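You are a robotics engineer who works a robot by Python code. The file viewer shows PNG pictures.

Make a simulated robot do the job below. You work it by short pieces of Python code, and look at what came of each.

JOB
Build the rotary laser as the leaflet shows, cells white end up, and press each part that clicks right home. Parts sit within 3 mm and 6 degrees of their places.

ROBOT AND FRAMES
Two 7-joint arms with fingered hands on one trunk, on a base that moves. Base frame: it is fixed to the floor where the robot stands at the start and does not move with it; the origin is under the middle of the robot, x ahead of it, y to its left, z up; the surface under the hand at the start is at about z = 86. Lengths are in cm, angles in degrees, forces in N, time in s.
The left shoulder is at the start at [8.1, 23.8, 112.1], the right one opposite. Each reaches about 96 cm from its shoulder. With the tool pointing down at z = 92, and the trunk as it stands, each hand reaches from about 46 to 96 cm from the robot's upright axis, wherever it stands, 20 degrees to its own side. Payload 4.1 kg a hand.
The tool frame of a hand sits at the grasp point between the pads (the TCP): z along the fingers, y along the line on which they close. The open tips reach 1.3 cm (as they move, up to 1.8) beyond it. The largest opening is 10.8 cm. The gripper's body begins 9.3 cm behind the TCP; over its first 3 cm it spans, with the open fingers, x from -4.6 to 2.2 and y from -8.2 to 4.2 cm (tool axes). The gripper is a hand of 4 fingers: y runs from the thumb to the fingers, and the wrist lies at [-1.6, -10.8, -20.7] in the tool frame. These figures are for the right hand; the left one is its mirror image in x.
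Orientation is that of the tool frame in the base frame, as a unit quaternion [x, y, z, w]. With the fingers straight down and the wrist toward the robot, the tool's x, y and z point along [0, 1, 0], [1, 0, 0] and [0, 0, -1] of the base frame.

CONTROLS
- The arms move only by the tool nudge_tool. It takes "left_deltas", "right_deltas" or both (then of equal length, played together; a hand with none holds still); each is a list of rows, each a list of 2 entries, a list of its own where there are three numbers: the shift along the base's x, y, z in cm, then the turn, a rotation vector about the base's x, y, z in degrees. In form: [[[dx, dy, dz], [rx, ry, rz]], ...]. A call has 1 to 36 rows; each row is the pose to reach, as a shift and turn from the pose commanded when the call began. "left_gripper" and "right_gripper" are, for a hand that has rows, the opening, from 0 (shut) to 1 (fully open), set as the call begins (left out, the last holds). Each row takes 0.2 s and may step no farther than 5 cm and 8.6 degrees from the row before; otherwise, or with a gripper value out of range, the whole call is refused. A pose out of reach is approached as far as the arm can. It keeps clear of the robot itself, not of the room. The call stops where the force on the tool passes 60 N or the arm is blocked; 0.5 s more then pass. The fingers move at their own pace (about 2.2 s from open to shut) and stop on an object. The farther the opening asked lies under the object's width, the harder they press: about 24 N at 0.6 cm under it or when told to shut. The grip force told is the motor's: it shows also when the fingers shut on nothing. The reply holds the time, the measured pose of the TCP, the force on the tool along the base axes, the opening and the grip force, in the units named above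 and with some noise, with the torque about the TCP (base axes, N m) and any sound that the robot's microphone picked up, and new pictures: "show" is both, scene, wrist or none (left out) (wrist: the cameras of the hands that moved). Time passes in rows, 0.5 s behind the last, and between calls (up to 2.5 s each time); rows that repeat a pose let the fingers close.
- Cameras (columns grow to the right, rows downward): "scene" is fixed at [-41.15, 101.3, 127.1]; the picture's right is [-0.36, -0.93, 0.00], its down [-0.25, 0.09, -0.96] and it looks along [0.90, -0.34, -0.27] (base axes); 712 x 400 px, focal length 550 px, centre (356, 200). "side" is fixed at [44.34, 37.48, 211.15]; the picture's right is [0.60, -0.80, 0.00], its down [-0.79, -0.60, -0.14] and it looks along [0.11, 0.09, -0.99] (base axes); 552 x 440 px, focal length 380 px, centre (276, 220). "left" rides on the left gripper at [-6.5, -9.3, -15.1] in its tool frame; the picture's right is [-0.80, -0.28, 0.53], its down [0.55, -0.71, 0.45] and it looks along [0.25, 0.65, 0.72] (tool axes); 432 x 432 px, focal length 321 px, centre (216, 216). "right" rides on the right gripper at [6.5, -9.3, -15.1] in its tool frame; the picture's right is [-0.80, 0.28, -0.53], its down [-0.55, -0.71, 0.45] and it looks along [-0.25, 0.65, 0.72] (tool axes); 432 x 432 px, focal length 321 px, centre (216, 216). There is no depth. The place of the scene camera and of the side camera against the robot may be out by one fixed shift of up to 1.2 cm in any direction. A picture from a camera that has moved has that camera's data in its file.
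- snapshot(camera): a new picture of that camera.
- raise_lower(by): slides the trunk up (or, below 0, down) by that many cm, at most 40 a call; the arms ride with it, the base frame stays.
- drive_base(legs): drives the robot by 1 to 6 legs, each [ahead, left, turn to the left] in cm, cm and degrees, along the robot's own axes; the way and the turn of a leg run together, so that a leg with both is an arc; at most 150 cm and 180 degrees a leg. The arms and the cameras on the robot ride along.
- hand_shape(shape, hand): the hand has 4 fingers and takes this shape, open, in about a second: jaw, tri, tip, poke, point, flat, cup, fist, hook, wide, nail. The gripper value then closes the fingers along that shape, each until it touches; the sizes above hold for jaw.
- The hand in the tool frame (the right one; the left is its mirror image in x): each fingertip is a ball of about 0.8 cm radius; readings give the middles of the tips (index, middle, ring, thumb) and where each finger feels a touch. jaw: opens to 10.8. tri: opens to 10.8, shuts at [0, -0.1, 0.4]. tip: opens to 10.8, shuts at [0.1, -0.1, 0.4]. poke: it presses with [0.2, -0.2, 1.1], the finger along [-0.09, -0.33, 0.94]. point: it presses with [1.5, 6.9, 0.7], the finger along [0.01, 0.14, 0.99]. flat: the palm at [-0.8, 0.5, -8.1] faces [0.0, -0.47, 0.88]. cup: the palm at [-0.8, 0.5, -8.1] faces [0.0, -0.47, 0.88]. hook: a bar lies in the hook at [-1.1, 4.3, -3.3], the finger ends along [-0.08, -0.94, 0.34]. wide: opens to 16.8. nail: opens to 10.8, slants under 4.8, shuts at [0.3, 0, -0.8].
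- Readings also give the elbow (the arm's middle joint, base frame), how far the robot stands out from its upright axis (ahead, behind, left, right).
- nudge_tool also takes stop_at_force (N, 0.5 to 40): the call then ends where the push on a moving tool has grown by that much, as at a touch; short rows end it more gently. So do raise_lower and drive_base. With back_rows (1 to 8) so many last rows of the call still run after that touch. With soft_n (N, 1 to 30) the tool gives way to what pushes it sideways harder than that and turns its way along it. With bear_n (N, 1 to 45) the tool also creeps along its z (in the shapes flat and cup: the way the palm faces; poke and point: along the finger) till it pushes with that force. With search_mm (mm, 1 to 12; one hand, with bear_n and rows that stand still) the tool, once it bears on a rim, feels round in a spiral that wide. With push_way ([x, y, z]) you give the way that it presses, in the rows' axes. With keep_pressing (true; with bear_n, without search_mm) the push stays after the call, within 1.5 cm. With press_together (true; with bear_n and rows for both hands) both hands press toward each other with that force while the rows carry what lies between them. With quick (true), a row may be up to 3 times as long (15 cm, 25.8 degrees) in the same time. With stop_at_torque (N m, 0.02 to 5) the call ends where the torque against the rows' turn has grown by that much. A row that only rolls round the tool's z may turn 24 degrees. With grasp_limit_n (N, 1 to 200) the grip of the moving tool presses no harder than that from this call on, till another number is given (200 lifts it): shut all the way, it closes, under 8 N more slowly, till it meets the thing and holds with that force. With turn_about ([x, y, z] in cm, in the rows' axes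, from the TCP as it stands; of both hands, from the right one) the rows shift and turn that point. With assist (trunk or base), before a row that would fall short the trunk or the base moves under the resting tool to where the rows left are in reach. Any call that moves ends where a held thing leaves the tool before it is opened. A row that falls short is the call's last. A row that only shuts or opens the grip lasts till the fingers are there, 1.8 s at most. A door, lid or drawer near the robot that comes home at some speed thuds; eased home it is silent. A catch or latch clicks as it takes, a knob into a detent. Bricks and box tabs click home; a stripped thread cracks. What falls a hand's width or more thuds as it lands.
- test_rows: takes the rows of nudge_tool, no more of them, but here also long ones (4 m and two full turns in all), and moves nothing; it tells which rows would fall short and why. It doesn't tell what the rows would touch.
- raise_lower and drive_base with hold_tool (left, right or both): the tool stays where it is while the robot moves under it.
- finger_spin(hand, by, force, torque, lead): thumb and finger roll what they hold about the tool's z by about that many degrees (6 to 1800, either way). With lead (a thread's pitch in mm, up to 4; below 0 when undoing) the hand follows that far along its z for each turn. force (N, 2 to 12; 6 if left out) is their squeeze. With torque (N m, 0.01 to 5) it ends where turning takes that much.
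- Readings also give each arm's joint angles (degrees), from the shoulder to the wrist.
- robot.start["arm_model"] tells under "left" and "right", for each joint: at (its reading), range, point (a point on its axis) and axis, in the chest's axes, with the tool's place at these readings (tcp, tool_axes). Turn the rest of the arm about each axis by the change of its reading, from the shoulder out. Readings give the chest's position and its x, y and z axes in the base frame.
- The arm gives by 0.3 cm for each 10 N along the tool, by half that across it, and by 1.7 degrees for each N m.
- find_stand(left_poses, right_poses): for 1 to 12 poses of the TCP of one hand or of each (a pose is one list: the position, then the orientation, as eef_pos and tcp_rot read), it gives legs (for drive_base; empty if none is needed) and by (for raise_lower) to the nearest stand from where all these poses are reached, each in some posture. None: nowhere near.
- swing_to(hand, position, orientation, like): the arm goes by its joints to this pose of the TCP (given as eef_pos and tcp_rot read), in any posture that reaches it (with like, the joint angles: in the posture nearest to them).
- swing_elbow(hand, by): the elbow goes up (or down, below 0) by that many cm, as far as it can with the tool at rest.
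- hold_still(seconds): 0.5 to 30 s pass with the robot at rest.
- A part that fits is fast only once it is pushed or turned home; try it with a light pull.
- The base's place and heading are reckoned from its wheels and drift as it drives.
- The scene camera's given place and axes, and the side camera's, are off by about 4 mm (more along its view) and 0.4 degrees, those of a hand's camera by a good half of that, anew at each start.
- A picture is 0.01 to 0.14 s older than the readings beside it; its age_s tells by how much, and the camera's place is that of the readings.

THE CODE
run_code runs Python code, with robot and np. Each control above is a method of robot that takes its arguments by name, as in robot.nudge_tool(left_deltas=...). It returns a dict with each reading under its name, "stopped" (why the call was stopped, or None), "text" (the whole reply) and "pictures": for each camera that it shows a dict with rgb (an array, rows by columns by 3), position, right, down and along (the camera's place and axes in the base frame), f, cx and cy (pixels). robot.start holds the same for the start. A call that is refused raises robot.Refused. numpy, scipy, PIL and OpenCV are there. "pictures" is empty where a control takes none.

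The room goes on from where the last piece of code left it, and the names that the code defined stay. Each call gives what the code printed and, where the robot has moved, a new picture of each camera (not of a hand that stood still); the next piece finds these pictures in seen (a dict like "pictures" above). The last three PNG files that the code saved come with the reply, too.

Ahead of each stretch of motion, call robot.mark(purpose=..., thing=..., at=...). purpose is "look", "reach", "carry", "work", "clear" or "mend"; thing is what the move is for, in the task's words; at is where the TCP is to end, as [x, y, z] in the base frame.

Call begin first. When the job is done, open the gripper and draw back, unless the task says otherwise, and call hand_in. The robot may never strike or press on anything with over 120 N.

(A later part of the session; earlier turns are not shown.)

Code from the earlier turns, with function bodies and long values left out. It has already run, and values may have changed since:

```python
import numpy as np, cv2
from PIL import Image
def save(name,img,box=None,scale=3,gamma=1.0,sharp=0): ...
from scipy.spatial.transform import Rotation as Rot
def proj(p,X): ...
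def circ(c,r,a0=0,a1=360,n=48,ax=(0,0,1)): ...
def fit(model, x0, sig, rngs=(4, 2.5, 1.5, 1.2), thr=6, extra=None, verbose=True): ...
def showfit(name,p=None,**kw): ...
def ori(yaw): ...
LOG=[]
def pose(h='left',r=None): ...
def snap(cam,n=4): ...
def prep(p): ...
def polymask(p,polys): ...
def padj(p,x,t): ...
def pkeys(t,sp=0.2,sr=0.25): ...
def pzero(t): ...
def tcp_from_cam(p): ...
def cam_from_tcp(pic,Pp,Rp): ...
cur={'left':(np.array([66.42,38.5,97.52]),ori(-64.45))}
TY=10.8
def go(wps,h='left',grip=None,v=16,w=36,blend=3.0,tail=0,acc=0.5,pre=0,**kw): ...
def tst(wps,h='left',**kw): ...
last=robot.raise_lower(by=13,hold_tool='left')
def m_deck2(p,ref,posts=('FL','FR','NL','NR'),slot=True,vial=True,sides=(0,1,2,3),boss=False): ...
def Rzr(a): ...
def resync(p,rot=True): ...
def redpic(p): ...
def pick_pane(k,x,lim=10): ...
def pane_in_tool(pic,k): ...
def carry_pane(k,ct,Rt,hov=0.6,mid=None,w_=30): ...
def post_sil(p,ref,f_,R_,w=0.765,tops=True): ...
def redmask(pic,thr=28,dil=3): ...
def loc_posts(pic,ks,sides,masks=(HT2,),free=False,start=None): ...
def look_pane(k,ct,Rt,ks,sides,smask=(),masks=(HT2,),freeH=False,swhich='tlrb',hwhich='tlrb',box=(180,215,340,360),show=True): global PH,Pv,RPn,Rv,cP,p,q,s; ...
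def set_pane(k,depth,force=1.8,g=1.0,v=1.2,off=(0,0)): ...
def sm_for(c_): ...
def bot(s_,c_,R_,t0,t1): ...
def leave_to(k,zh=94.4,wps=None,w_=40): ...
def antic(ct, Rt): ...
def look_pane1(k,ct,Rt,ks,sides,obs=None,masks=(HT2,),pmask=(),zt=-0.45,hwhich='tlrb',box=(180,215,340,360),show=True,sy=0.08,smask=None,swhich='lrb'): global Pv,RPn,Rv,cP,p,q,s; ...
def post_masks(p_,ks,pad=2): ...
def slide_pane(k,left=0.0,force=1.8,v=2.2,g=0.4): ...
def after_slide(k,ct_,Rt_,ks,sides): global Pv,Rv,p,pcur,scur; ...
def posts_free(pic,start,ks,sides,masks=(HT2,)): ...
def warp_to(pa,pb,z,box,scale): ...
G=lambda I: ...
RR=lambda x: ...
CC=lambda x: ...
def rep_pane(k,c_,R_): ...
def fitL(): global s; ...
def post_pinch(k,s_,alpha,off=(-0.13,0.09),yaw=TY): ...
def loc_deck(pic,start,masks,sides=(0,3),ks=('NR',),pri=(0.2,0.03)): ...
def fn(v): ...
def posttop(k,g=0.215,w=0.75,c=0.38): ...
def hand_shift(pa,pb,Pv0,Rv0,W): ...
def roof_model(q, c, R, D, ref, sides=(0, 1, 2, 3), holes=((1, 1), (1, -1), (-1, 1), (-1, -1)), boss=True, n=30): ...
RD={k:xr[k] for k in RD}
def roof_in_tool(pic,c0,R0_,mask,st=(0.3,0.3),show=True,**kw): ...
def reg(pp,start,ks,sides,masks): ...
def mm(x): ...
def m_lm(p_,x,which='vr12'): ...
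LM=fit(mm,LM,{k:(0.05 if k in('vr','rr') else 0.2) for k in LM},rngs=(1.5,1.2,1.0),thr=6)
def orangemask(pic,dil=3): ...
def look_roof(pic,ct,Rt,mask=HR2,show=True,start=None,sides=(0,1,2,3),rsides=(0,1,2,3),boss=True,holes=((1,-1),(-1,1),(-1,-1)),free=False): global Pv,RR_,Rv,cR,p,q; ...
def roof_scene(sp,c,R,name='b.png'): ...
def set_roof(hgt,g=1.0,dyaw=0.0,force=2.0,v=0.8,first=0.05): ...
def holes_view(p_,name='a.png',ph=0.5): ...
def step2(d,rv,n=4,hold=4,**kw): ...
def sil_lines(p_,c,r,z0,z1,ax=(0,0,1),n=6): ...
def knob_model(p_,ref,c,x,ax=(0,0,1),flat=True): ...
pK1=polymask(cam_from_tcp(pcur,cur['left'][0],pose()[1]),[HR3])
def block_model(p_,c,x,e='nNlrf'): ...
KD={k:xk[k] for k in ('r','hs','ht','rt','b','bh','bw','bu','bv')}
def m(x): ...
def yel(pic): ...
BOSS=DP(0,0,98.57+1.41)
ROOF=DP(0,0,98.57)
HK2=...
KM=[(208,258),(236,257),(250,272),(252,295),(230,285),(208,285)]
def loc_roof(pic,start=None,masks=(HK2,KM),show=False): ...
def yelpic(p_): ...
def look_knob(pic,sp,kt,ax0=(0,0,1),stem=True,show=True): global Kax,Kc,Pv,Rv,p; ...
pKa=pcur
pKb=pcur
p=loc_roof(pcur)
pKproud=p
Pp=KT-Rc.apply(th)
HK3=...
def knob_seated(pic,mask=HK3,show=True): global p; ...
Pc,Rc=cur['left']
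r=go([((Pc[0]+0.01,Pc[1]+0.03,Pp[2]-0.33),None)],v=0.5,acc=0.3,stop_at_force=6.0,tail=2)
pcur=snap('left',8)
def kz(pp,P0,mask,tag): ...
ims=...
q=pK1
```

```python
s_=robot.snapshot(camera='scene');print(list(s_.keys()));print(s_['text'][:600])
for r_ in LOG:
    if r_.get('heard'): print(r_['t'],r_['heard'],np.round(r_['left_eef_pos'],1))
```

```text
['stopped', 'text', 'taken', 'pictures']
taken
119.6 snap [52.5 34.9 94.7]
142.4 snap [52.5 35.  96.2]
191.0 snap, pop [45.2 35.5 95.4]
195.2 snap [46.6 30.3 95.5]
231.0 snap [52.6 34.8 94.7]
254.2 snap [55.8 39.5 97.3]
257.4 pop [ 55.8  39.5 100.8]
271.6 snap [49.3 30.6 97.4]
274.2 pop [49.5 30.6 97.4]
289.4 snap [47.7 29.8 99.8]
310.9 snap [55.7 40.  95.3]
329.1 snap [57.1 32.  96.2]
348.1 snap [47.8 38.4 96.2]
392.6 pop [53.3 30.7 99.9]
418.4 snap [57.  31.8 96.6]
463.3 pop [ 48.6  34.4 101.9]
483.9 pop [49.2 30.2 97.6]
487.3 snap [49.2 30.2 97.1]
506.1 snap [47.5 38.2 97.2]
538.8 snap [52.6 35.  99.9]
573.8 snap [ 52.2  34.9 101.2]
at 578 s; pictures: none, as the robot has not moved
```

```python
print(len(LOG))
for r_ in LOG:
    if r_['t']<235: print(r_['t'],np.round(r_['left_eef_pos'],1),r_['left_force'],r_.get('left_mean force'),'gap',r_['left_finger_gap'],'grip',r_['left_grip_force'],r_['left_shape'],(r_['stopped'] or '')[:25],r_.get('heard') or '')
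```

```text
254
4.0 [66.4 38.5 97.2] [-0.2, 0.7, -0.9] None gap 5.92 grip 0.0 tri  
6.7 [66.2 38.8 91. ] [-0.5, -0.2, -0.4] None gap 5.92 grip 0.1 tri  
8.9 [66.1 38.5 91. ] [-0.2, 0.1, -1.3] [0.11, -0.1, -0.11] gap 2.97 grip 17.0 tri  
13.7 [52.4 34.8 94.6] [-0.6, -0.2, -1.9] [0.2, -0.04, -1.89] gap 2.83 grip 24.3 tri  
16.5 [52.4 35.  91.7] [-1.2, 0.6, 0.1] None gap 2.79 grip 23.9 tri stopped in row 11 (left h 
18.0 [52.3 34.9 91.5] [-2.3, 0.7, 12.9] [-1.69, 0.54, 10.62] gap 2.85 grip 23.6 tri  
22.0 [52.5 35.1 98.1] [0.1, -0.7, 0.5] None gap 5.05 grip 0.1 tri  
25.0 [71.1 23.7 93.7] [0.1, -0.4, -0.1] [0.06, 0.27, 0.14] gap 4.4 grip 0.1 tri  
26.3 [71.2 23.8 91.3] [-0.7, 0.8, 0.0] None gap 4.4 grip 0.0 tri  
27.8 [71.2 23.8 91.3] [1.0, -0.1, 0.0] [0.26, 0.22, 0.23] gap 2.07 grip 16.9 tri  
31.1 [58.4 33.  94.9] [-0.3, -0.1, 0.4] [0.11, -0.01, -0.9] gap 1.61 grip 23.9 tri  
33.5 [58.2 33.  92.6] [0.1, -0.4, 0.0] None gap 1.59 grip 23.8 tri stopped in row 10 (left h 
35.8 [58.3 33.1 92.1] [-6.4, -0.5, 12.9] [-4.55, -0.24, 10.28] gap 1.63 grip 23.9 tri  
36.9 [58.1 33.  92.5] [-1.6, 0.5, -0.8] None gap 1.57 grip 24.2 tri  
38.7 [58.3 33.1 97.5] [0.2, -0.2, -0.5] None gap 2.91 grip 0.1 tri  
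41.1 [79.8 17.2 94.2] [0.2, 0.1, 0.0] [0.03, -0.11, 0.15] gap 4.09 grip 0.0 tri  
42.4 [79.8 17.2 91.4] [1.0, -1.0, 0.5] None gap 4.09 grip 0.0 tri  
43.9 [79.7 17.2 91.4] [-0.5, 0.7, 0.0] [-0.07, 0.08, -0.04] gap 2.06 grip 9.8 tri  
47.5 [50.  28.9 99.8] [-0.5, -0.4, -1.5] None gap 1.85 grip 14.4 tri  
52.4 [47.6 31.  95.1] [-0.2, -0.3, -0.8] [-0.07, -0.2, -0.7] gap 1.88 grip 13.9 tri  
54.9 [47.5 30.9 92.1] [0.1, 0.1, 4.4] None gap 1.94 grip 14.5 tri  
56.8 [47.5 31.  98.2] [-0.5, 0.4, -0.8] None gap 2.79 grip 0.2 tri  
60.5 [61.1 71.9 94.5] [-0.5, -0.4, 0.3] [0.11, -0.03, -0.26] gap 4.16 grip 0.0 tri  
62.0 [61.2 72.5 91.4] [0.3, -0.4, -0.7] None gap 4.16 grip 0.0 tri  
63.5 [61.2 72.4 91.4] [-1.0, 0.3, 0.2] [-0.01, 0.03, -0.04] gap 2.09 grip 9.8 tri  
67.4 [46.4 36.7 94.8] [-0.3, 0.4, -0.9] [-0.01, 0.08, -0.98] gap 1.86 grip 14.4 tri  
70.2 [46.7 37.  92.2] [-0.8, 1.0, 0.8] None gap 1.81 grip 14.6 tri stopped in row 9 (left ha 
72.2 [46.7 36.8 96.7] [-0.3, -0.3, -0.4] None gap 2.75 grip 0.1 tri  
75.8 [71.4 66.3 94.3] [0.0, -0.8, 0.0] [0.3, 0.19, 0.02] gap 3.92 grip 0.1 tri  
77.3 [71.2 66.2 91.7] [0.4, 0.8, -0.4] None gap 3.92 grip 0.1 tri  
78.6 [71.2 66.3 91.6] [-0.1, -0.3, -0.2] [0.08, 0.28, 0.17] gap 1.85 grip 9.8 tri  
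80.3 [66.8 58.4 97.9] [-0.5, 0.5, -0.3] None gap 0.42 grip 0.1 tri stopped in row 7 (left ha 
83.7 [68.8 61.1 91. ] [0.2, 0.3, 0.5] None gap 3.89 grip 0.1 tri  
85.6 [68.8 61.1 90.9] [-0.3, 0.0, -0.1] [-0.02, 0.12, 0.17] gap 1.6 grip 12.2 tri  
86.9 [69.  61.1 92.1] [-0.3, -0.4, -1.5] None gap 1.57 grip 15.7 tri  
91.4 [57.4 39.3 94.4] [1.0, -1.0, -1.0] [-0.03, -0.02, -0.6] gap 1.45 grip 16.1 tri  
93.7 [57.4 39.2 91.8] [0.8, -1.4, 5.1] None gap 1.51 grip 15.7 tri  
95.6 [57.5 39.1 96.4] [0.1, 0.7, -0.4] None gap 2.66 grip 0.1 tri  
98.0 [50.8 55.5 93.8] [0.7, -0.4, -0.5] [0.3, -0.29, -0.09] gap 5.79 grip 0.0 tri  
99.3 [50.7 55.6 90. ] [-0.2, 0.2, 0.5] None gap 5.46 grip 0.0 tri  
100.8 [50.7 55.5 89.5] [-0.4, 0.7, -0.6] None gap 5.46 grip 0.1 tri stopped in row 5 (left ha 
102.0 [50.6 55.5 89.4] [-1.3, -0.1, 6.8] [-1.0, 0.22, 4.22] gap 5.4 grip 0.0 tri  
103.0 [50.6 55.6 89.3] [-0.6, -1.4, 5.2] [0.17, -1.17, 6.08] gap 5.48 grip 0.0 tri  
105.3 [50.7 55.6 89.2] [0.8, -0.3, 6.8] [0.55, -0.85, 5.05] gap 3.11 grip 23.8 tri  
107.0 [50.8 55.5 90.4] [-0.3, -0.2, -2.2] None gap 3.14 grip 23.7 tri  
113.0 [52.6 34.9 98.5] [-0.7, -0.2, -0.9] None gap 2.93 grip 23.2 tri  
115.5 [52.6 35.  95.8] [0.5, -0.2, -2.3] None gap 2.93 grip 23.5 tri  
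117.5 [52.6 35.2 94.8] [1.8, -1.7, -0.5] None gap 2.94 grip 24.1 tri stopped in row 7 (left ha 
119.6 [52.5 34.9 94.7] [1.4, 0.3, 23.7] [1.63, 0.01, 19.22] gap 3.06 grip 24.5 tri  snap
121.1 [52.6 35.  94.7] [2.9, -1.9, 3.3] [2.33, -1.51, 2.88] gap 2.98 grip 24.4 tri  
122.4 [52.6 35.  94.9] [0.5, -1.3, -6.9] [0.72, -1.6, -6.4] gap 2.9 grip 23.5 tri  
125.9 [52.6 35.  98.8] [-0.5, -0.6, 0.0] None gap 4.6 grip 0.1 tri  
129.6 [79.4  7.2 91.6] [0.2, -0.5, -0.1] [0.1, 0.03, -0.15] gap 3.99 grip 0.0 tri  
131.2 [79.6  7.3 88.5] [-0.6, -0.3, 0.1] None gap 3.99 grip 0.0 tri  
133.3 [79.6  7.3 88.5] [-1.1, -0.9, 0.7] [0.15, 0.13, 0.33] gap 1.69 grip 12.4 tri  
138.4 [52.5 34.9 98.2] [-0.2, 0.3, 0.0] [0.11, -0.06, -0.13] gap 1.76 grip 12.6 tri  
140.3 [52.6 34.9 97.1] [0.7, -0.3, 0.1] None gap 1.64 grip 17.8 tri stopped in row 7 (left ha 
142.4 [52.5 35.  96.2] [-1.9, 0.9, 15.4] [-1.25, 0.51, 10.47] gap 1.79 grip 17.8 tri  snap
143.9 [52.6 35.  96.5] [-0.4, 0.3, -2.2] [-0.25, -0.23, -1.85] gap 1.79 grip 18.4 tri  
146.8 [ 52.6  35.  100.1] [0.7, -0.4, 0.3] None gap 3.99 grip 0.0 tri  
150.2 [80.2 25.7 91.2] [-2.5, 0.5, 0.9] [-2.44, -0.31, 1.11] gap 3.45 grip 0.0 tri  
153.0 [80.4 25.9 88.4] [-0.3, -0.2, 0.8] None gap 2.96 grip 0.0 tri  
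155.3 [80.3 25.8 88.4] [-0.2, 0.7, -0.2] [-0.01, 0.01, 0.11] gap 1.7 grip 6.9 tri  
160.3 [46.1 30.2 95.9] [0.5, -0.1, -0.9] [0.19, -0.3, 0.11] gap 1.79 grip 6.7 tri  
162.2 [46.  30.3 94.9] [-1.4, 1.4, 0.7] None gap 1.75 grip 7.0 tri stopped in row 7 (left ha 
164.4 [45.9 30.2 94.9] [-0.8, -0.1, 2.4] [-1.02, -0.11, 1.42] gap 1.76 grip 7.2 tri  
166.1 [46.  30.2 94.9] [-1.6, -0.7, 2.0] [-2.13, -0.49, 2.99] gap 1.76 grip 6.8 tri  
167.6 [46.  30.4 94.8] [-0.5, -0.2, 6.8] [-0.96, 0.06, 6.25] gap 1.81 grip 6.9 tri  
169.1 [45.9 30.3 97.2] [0.4, -0.6, -0.3] None gap 3.42 grip 0.0 tri  
172.1 [74.1 35.9 91.3] [0.3, 0.2, -0.2] None gap 5.72 grip 0.1 tri  
174.0 [74.1 35.8 88.2] [0.3, -0.1, 0.2] None gap 5.72 grip 0.2 tri  
174.6 [74.1 35.9 88.2] [0.2, -0.2, 0.7] None gap 5.73 grip 0.1 tri  
175.9 [74.1 35.9 88.3] [-0.4, -0.5, -0.4] [-0.07, 0.21, 0.08] gap 4.44 grip 7.0 tri  
180.4 [45.2 35.6 95.6] [-0.7, 0.3, 0.2] None gap 4.51 grip 7.6 tri  
182.1 [45.1 35.6 94.9] [0.9, -0.7, 1.3] None gap 4.6 grip 6.8 tri stopped in row 5 (left ha 
183.8 [44.9 35.7 94.8] [0.1, -0.8, 0.7] [0.86, 0.3, 2.48] gap 4.62 grip 7.2 tri  
186.3 [45.  35.5 97.4] [0.2, -1.0, -0.3] None gap 5.43 grip 0.2 tri  
189.1 [45.2 35.8 95.8] [0.2, -0.9, -0.7] None gap 0.01 grip 0.1 poke  
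191.0 [45.2 35.5 95.4] [-0.2, -2.0, 17.9] [0.12, -1.79, 15.85] gap 0.01 grip 0.1 poke  snap, pop
192.7 [45.5 33.7 97.1] [0.5, 0.3, 0.7] None gap 0.01 grip 0.0 poke  
193.9 [46.5 30.4 95.7] [-0.7, -1.0, 0.2] None gap 0.01 grip 0.0 poke  
195.2 [46.6 30.3 95.5] [-0.5, -0.1, 9.6] [-0.07, -0.36, 5.25] gap 0.01 grip 0.0 poke  snap
196.9 [45.  35.5 97.3] [0.1, 0.3, -0.3] None gap 0.01 grip 0.0 poke  
200.7 [44.9 35.4 94.9] [0.1, 1.7, 1.2] None gap 5.43 grip 0.1 tri stopped in row 10 (left h 
202.6 [44.9 35.5 95. ] [-0.8, 1.0, 2.4] [-0.61, 1.36, 2.75] gap 4.49 grip 7.2 tri  
204.1 [45.  35.4 95. ] [1.1, 1.3, 0.5] [-0.36, 0.96, -0.07] gap 4.42 grip 5.2 tri  
206.7 [44.9 35.5 97.4] [-1.2, 0.3, -0.1] None gap 5.18 grip 0.0 tri  
211.4 [45.  35.6 96.3] [-0.8, -0.4, -0.6] None gap 3.31 grip 0.0 nail  
213.2 [44.9 36.1 93.7] [0.8, 0.1, 1.7] None gap 3.31 grip 0.1 nail  
215.2 [45.  36.1 93.5] [-1.4, 1.4, 2.9] [-1.48, 1.74, 2.09] gap 2.04 grip 6.8 nail  
216.6 [45.  36.1 93.6] [-1.9, 0.1, -2.1] [-2.36, 0.46, -1.95] gap 1.92 grip 7.0 nail  
218.1 [45.  36.  93.8] [-0.2, 1.8, -1.6] [0.31, 0.99, -1.52] gap 1.91 grip 6.8 nail  
219.2 [44.9 36.  93.7] [1.1, -0.2, 0.5] None gap 1.94 grip 7.6 nail  
224.0 [52.6 34.8 99.6] [-0.1, 0.6, -0.7] None gap 3.16 grip 0.1 nail  
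226.9 [52.6 34.8 95.6] [0.9, 0.7, 0.0] None gap 4.89 grip 0.0 tri  
228.0 [52.7 34.7 94.9] [0.4, 0.0, 0.2] None gap 4.89 grip 0.1 tri  
229.9 [52.7 34.7 94.9] [2.7, 0.2, -0.3] [0.36, -0.08, 0.23] gap 2.86 grip 21.7 tri  
231.0 [52.6 34.8 94.7] [1.8, 0.8, 10.2] [1.75, 0.29, 7.95] gap 2.86 grip 21.6 tri  snap
232.7 [52.5 34.8 94.9] [1.5, -0.3, -5.6] [1.87, 0.43, -4.88] gap 2.82 grip 22.1 tri
at 578 s; pictures: none, as the robot has not moved
```

```python
resync(p,rot=False);Pc,Rc=cur['left']
robot.mark(purpose="clear",thing="rotary laser",at=[44.0,33.0,116.0])
r=go([(Pc+[0,0,2.5],None)],v=4,acc=0.5);print(r.get('heard'),r.get('left_touch'))
wp=[((52.5,35.2,110.0),None),((44.0,33.0,116.0),ori(TY))]
tst(wp)
r=go(wp,grip=10.8,v=9,blend=3,acc=0.7,tail=2);print(r.get('heard'),r['left_elbow'])
pcur=snap('left',8);scur=snap('scene',24);dcur=snap('side',12)
save('a.png',scur['rgb'],(415,160,560,270),7.2,0.7)
save('b.png',pcur['rgb'],(160,150,400,390),4.2,0.8)
```

```text
t=579.9 stop=None pos=[ 54.62  35.61 105.4 ] yaw=10.71 z_axis=[3.82 0.85] F=[1.1, -0.4, 0.2] T=[0.01, -0.03, 0.0] gap=2.61 grip=0.1
   | left joints allow a turn about the tool's z of: [250.0, -90.0]
None None
7 left hand would fall short: row 4, 5, 6, 7 (row 4: joint 4 at its end (1 is at the shoulder); short by 2.0 cm and 1.0 degrees; another posture of the arm reaches the last pose; with assist the robot looks for a place from which the rows are in reach)
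t=582.3 stop=None pos=[ 49.61  34.55 112.03] yaw=10.88 z_axis=[2.51 0.16] F=[0.0, 0.5, -0.3] T=[0.0, -0.01, 0.0] gap=10.49 grip=0.0
   | left hand out of reach, approached as far as the arm can: row 8 (row 8: joint 4, 6 at its end (1 is at the shoulder); short by 1.5 cm and 0.0 degrees)
   | left joints allow a turn about the tool's z of: [260.0, 0.0]
None [20.2, 45.39, 105.47]
at 582 s; pictures: scene, left, side, a.png, b.png
```

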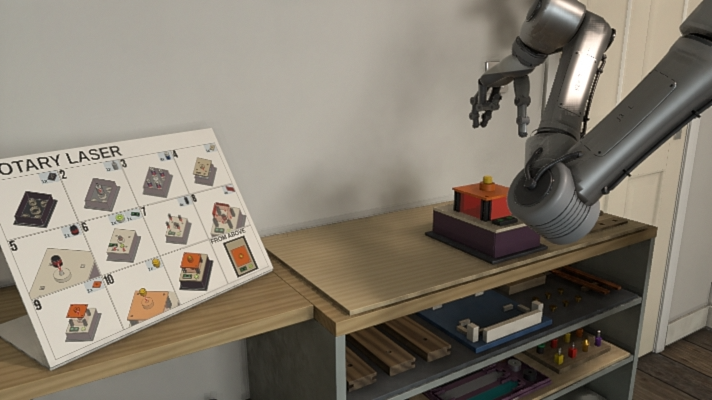

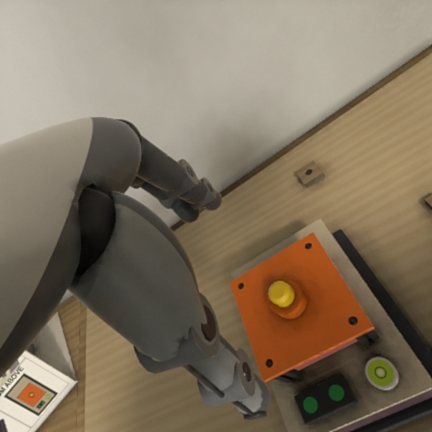

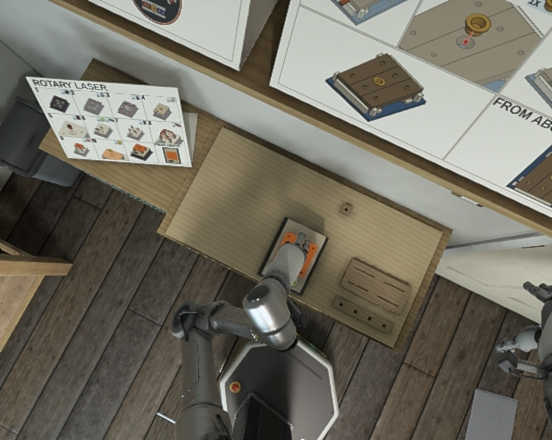

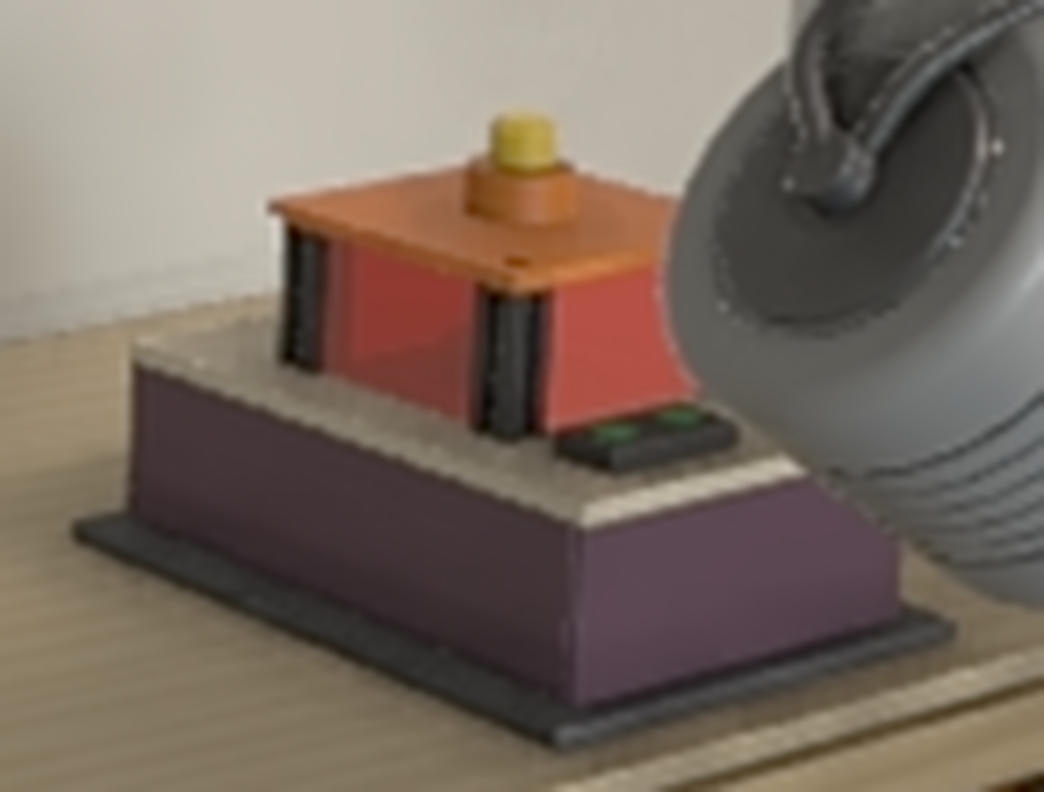

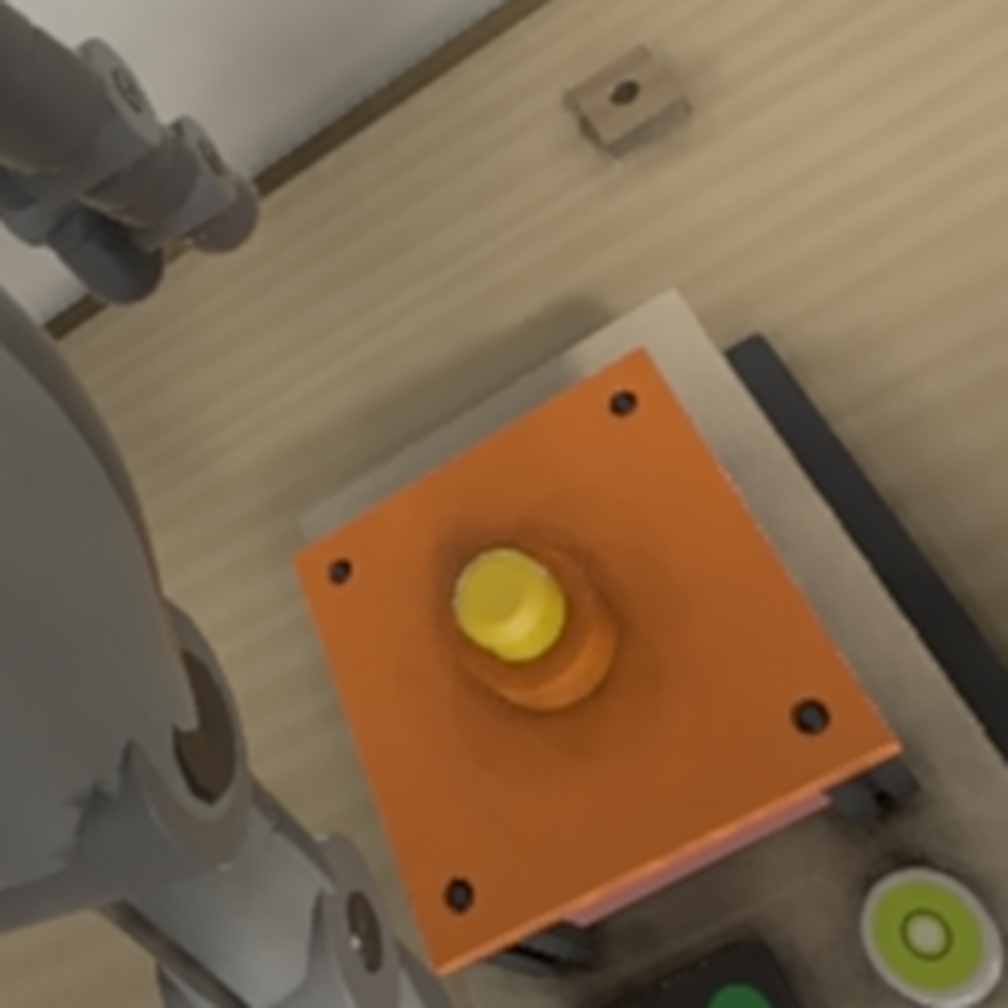

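```python
cur['left']=pose()
HO=[(0,140),(95,115),(140,125),(200,160),(225,195),(220,215),(190,228),(205,290),(235,345),(268,385),(270,420),(240,425),(135,365),(72,292),(0,375)]
polymask(prep(pcur),[HO]);pcur['mask']=pcur['mask']|orangemask(pcur)|redmask(pcur);p0=cam_from_tcp(pcur,*pose())
x=fit(lambda x:m_deck2(padj(p0,x,'K'),p0,posts=(),vial=False,slot=False,sides=(0,2,3))+m_lm(padj(p0,x,'K'),LM),pzero('K'),pkeys('K',0.3,0.25),rngs=(5,3,2,1.5,1.2),thr=4)
p=padj(p0,x,'K');q=polymask(dict(p),[HO])
g=lambda x:(ROOF+Rzr(TY).apply([x['u'],x['v'],x['z']]),Rzr(TY)*Rot.from_rotvec(np.radians([x['a'],x['b'],x['w']])))
x=fit(lambda x:roof_model(q,*g(x),RD,(ROOF,Rzr(TY)),boss=False),dict(u=0,v=0,z=0,a=0,b=0,w=0),dict(u=.3,v=.3,z=.3,a=2,b=2,w=2),rngs=(3,2,1.5,1.2),thr=3)
xs=roof_scene(scur,ROOF,Rzr(TY),name='z.png')
for tgt in ((55,38,120),(56,42,121),(58,40,122)): tst([(tgt,None)])
print(last['trunk travel left (down, up)'],last['right_eef_pos'])
```

```text
Kx=-0.326(0.057) Ky=-0.122(0.088) Kz=-0.030(0.046) Ka=0.047(0.154) Kb=-0.304(0.103) Kc=-0.038(0.053)
n 174 med|r| 0.12
u=-0.044(0.012) v=0.016(0.006) z=0.040(0.027) a=-0.177(0.205) b=-0.489(0.163) w=-0.185(0.068)
n 214 med|r| 0.16
cu=-0.008(0.016) cv=-0.004(0.015) ru=0.066(0.068) rz=0.079(0.022) da=0.010(0.042) dw=-0.022(0.011)
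n 109 med|r| 0.08
z.png box (440, 165, 550, 235) scale 9.5
5 every row is in reach
6 every row is in reach
6 every row is in reach
[-85.3, 8.7] [63.98, -2.46, 141.8]
at 582 s; pictures: scene, side, z.png
```

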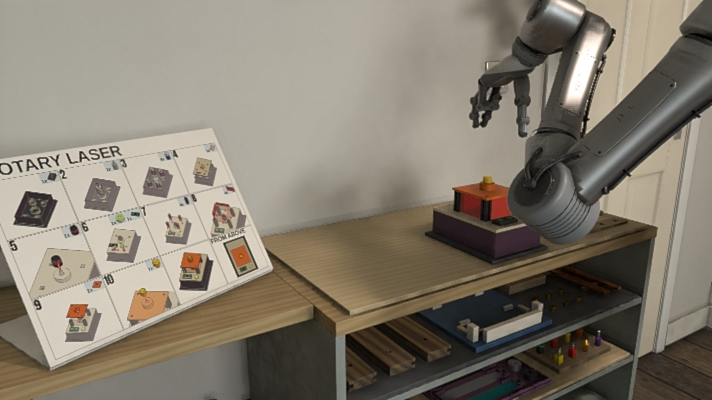

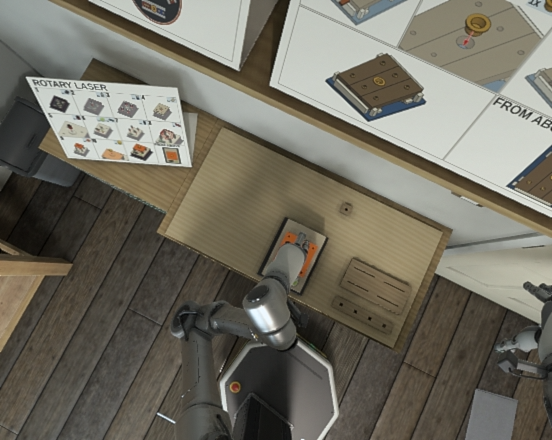

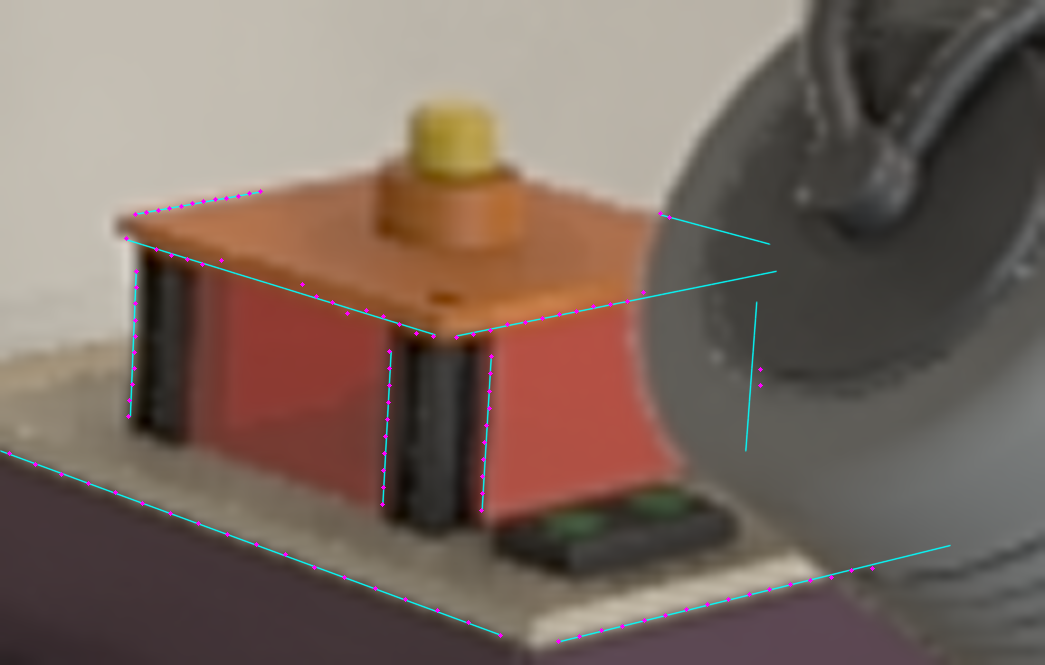

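```python
robot.mark(purpose="clear",thing="rotary laser",at=[56.0,42.0,121.0])
r=go([((56,42,121),None)],v=10,acc=0.6,tail=1);print(r.get('heard'),r['left_elbow'],r['stopped'])
scur=snap('scene',16)
save('a.png',scur['rgb'],(415,160,560,270),7.2,0.7)
```

```text
t=584.7 stop=None pos=[ 56.13  41.87 121.06] yaw=10.88 z_axis=[2.58 0.25] F=[0.0, -0.7, -0.9] T=[-0.01, 0.01, 0.02] gap=10.49 grip=0.0
   | left joints allow a turn about the tool's z of: [230.0, -100.0]
None [20.78, 58.1, 122.41] None
at 585 s; pictures: scene, left, side, a.png
```

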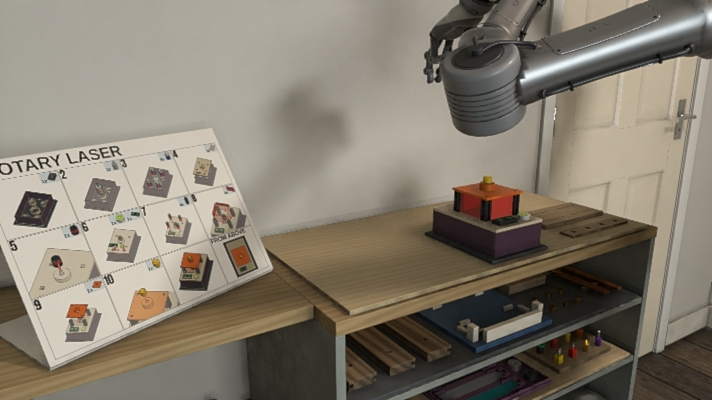

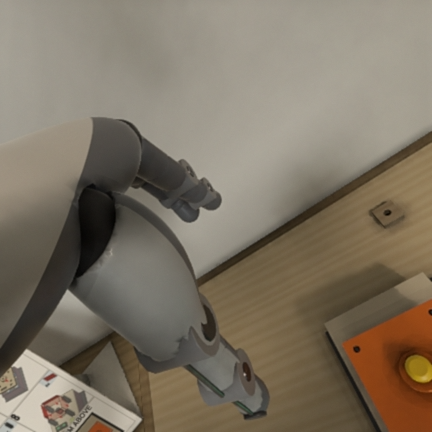

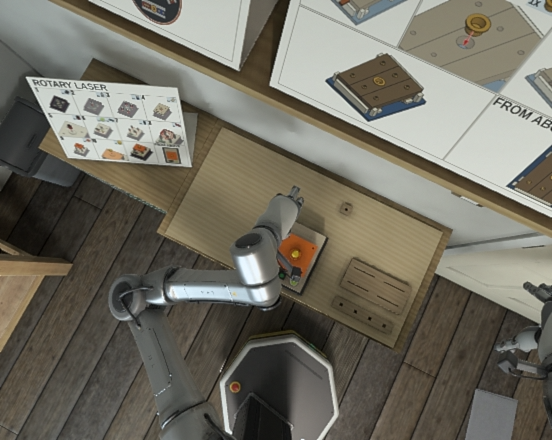

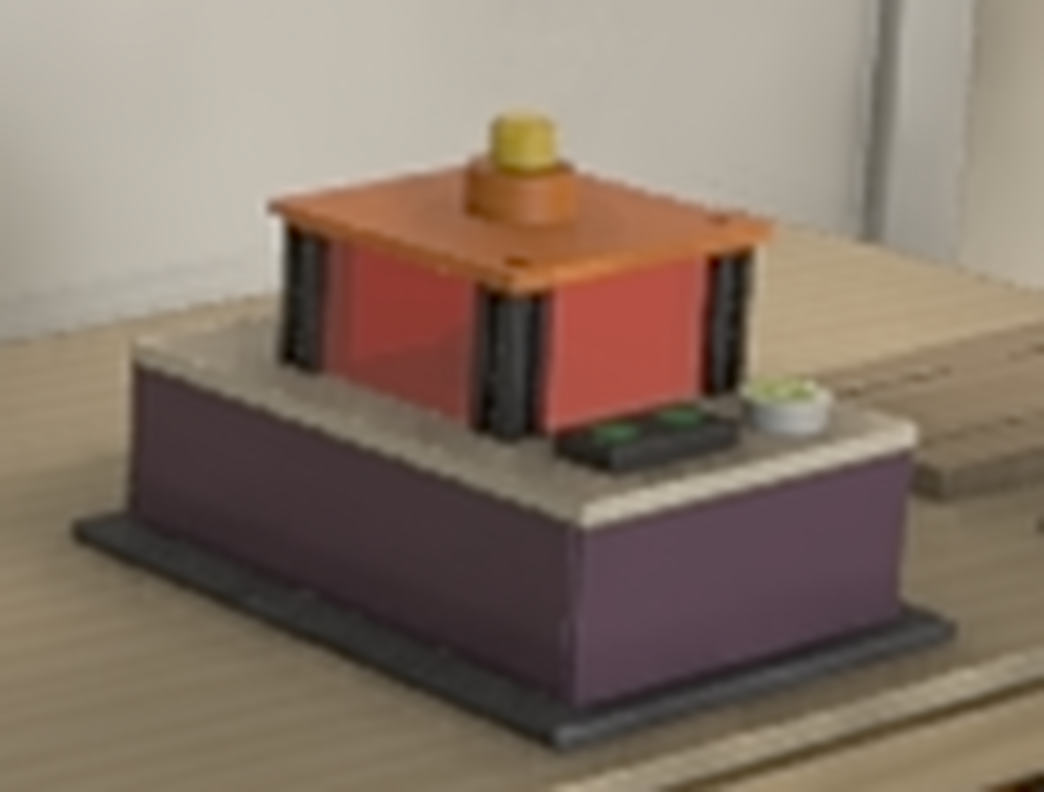

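Request:
hand_in()

```text
Handed in.
```

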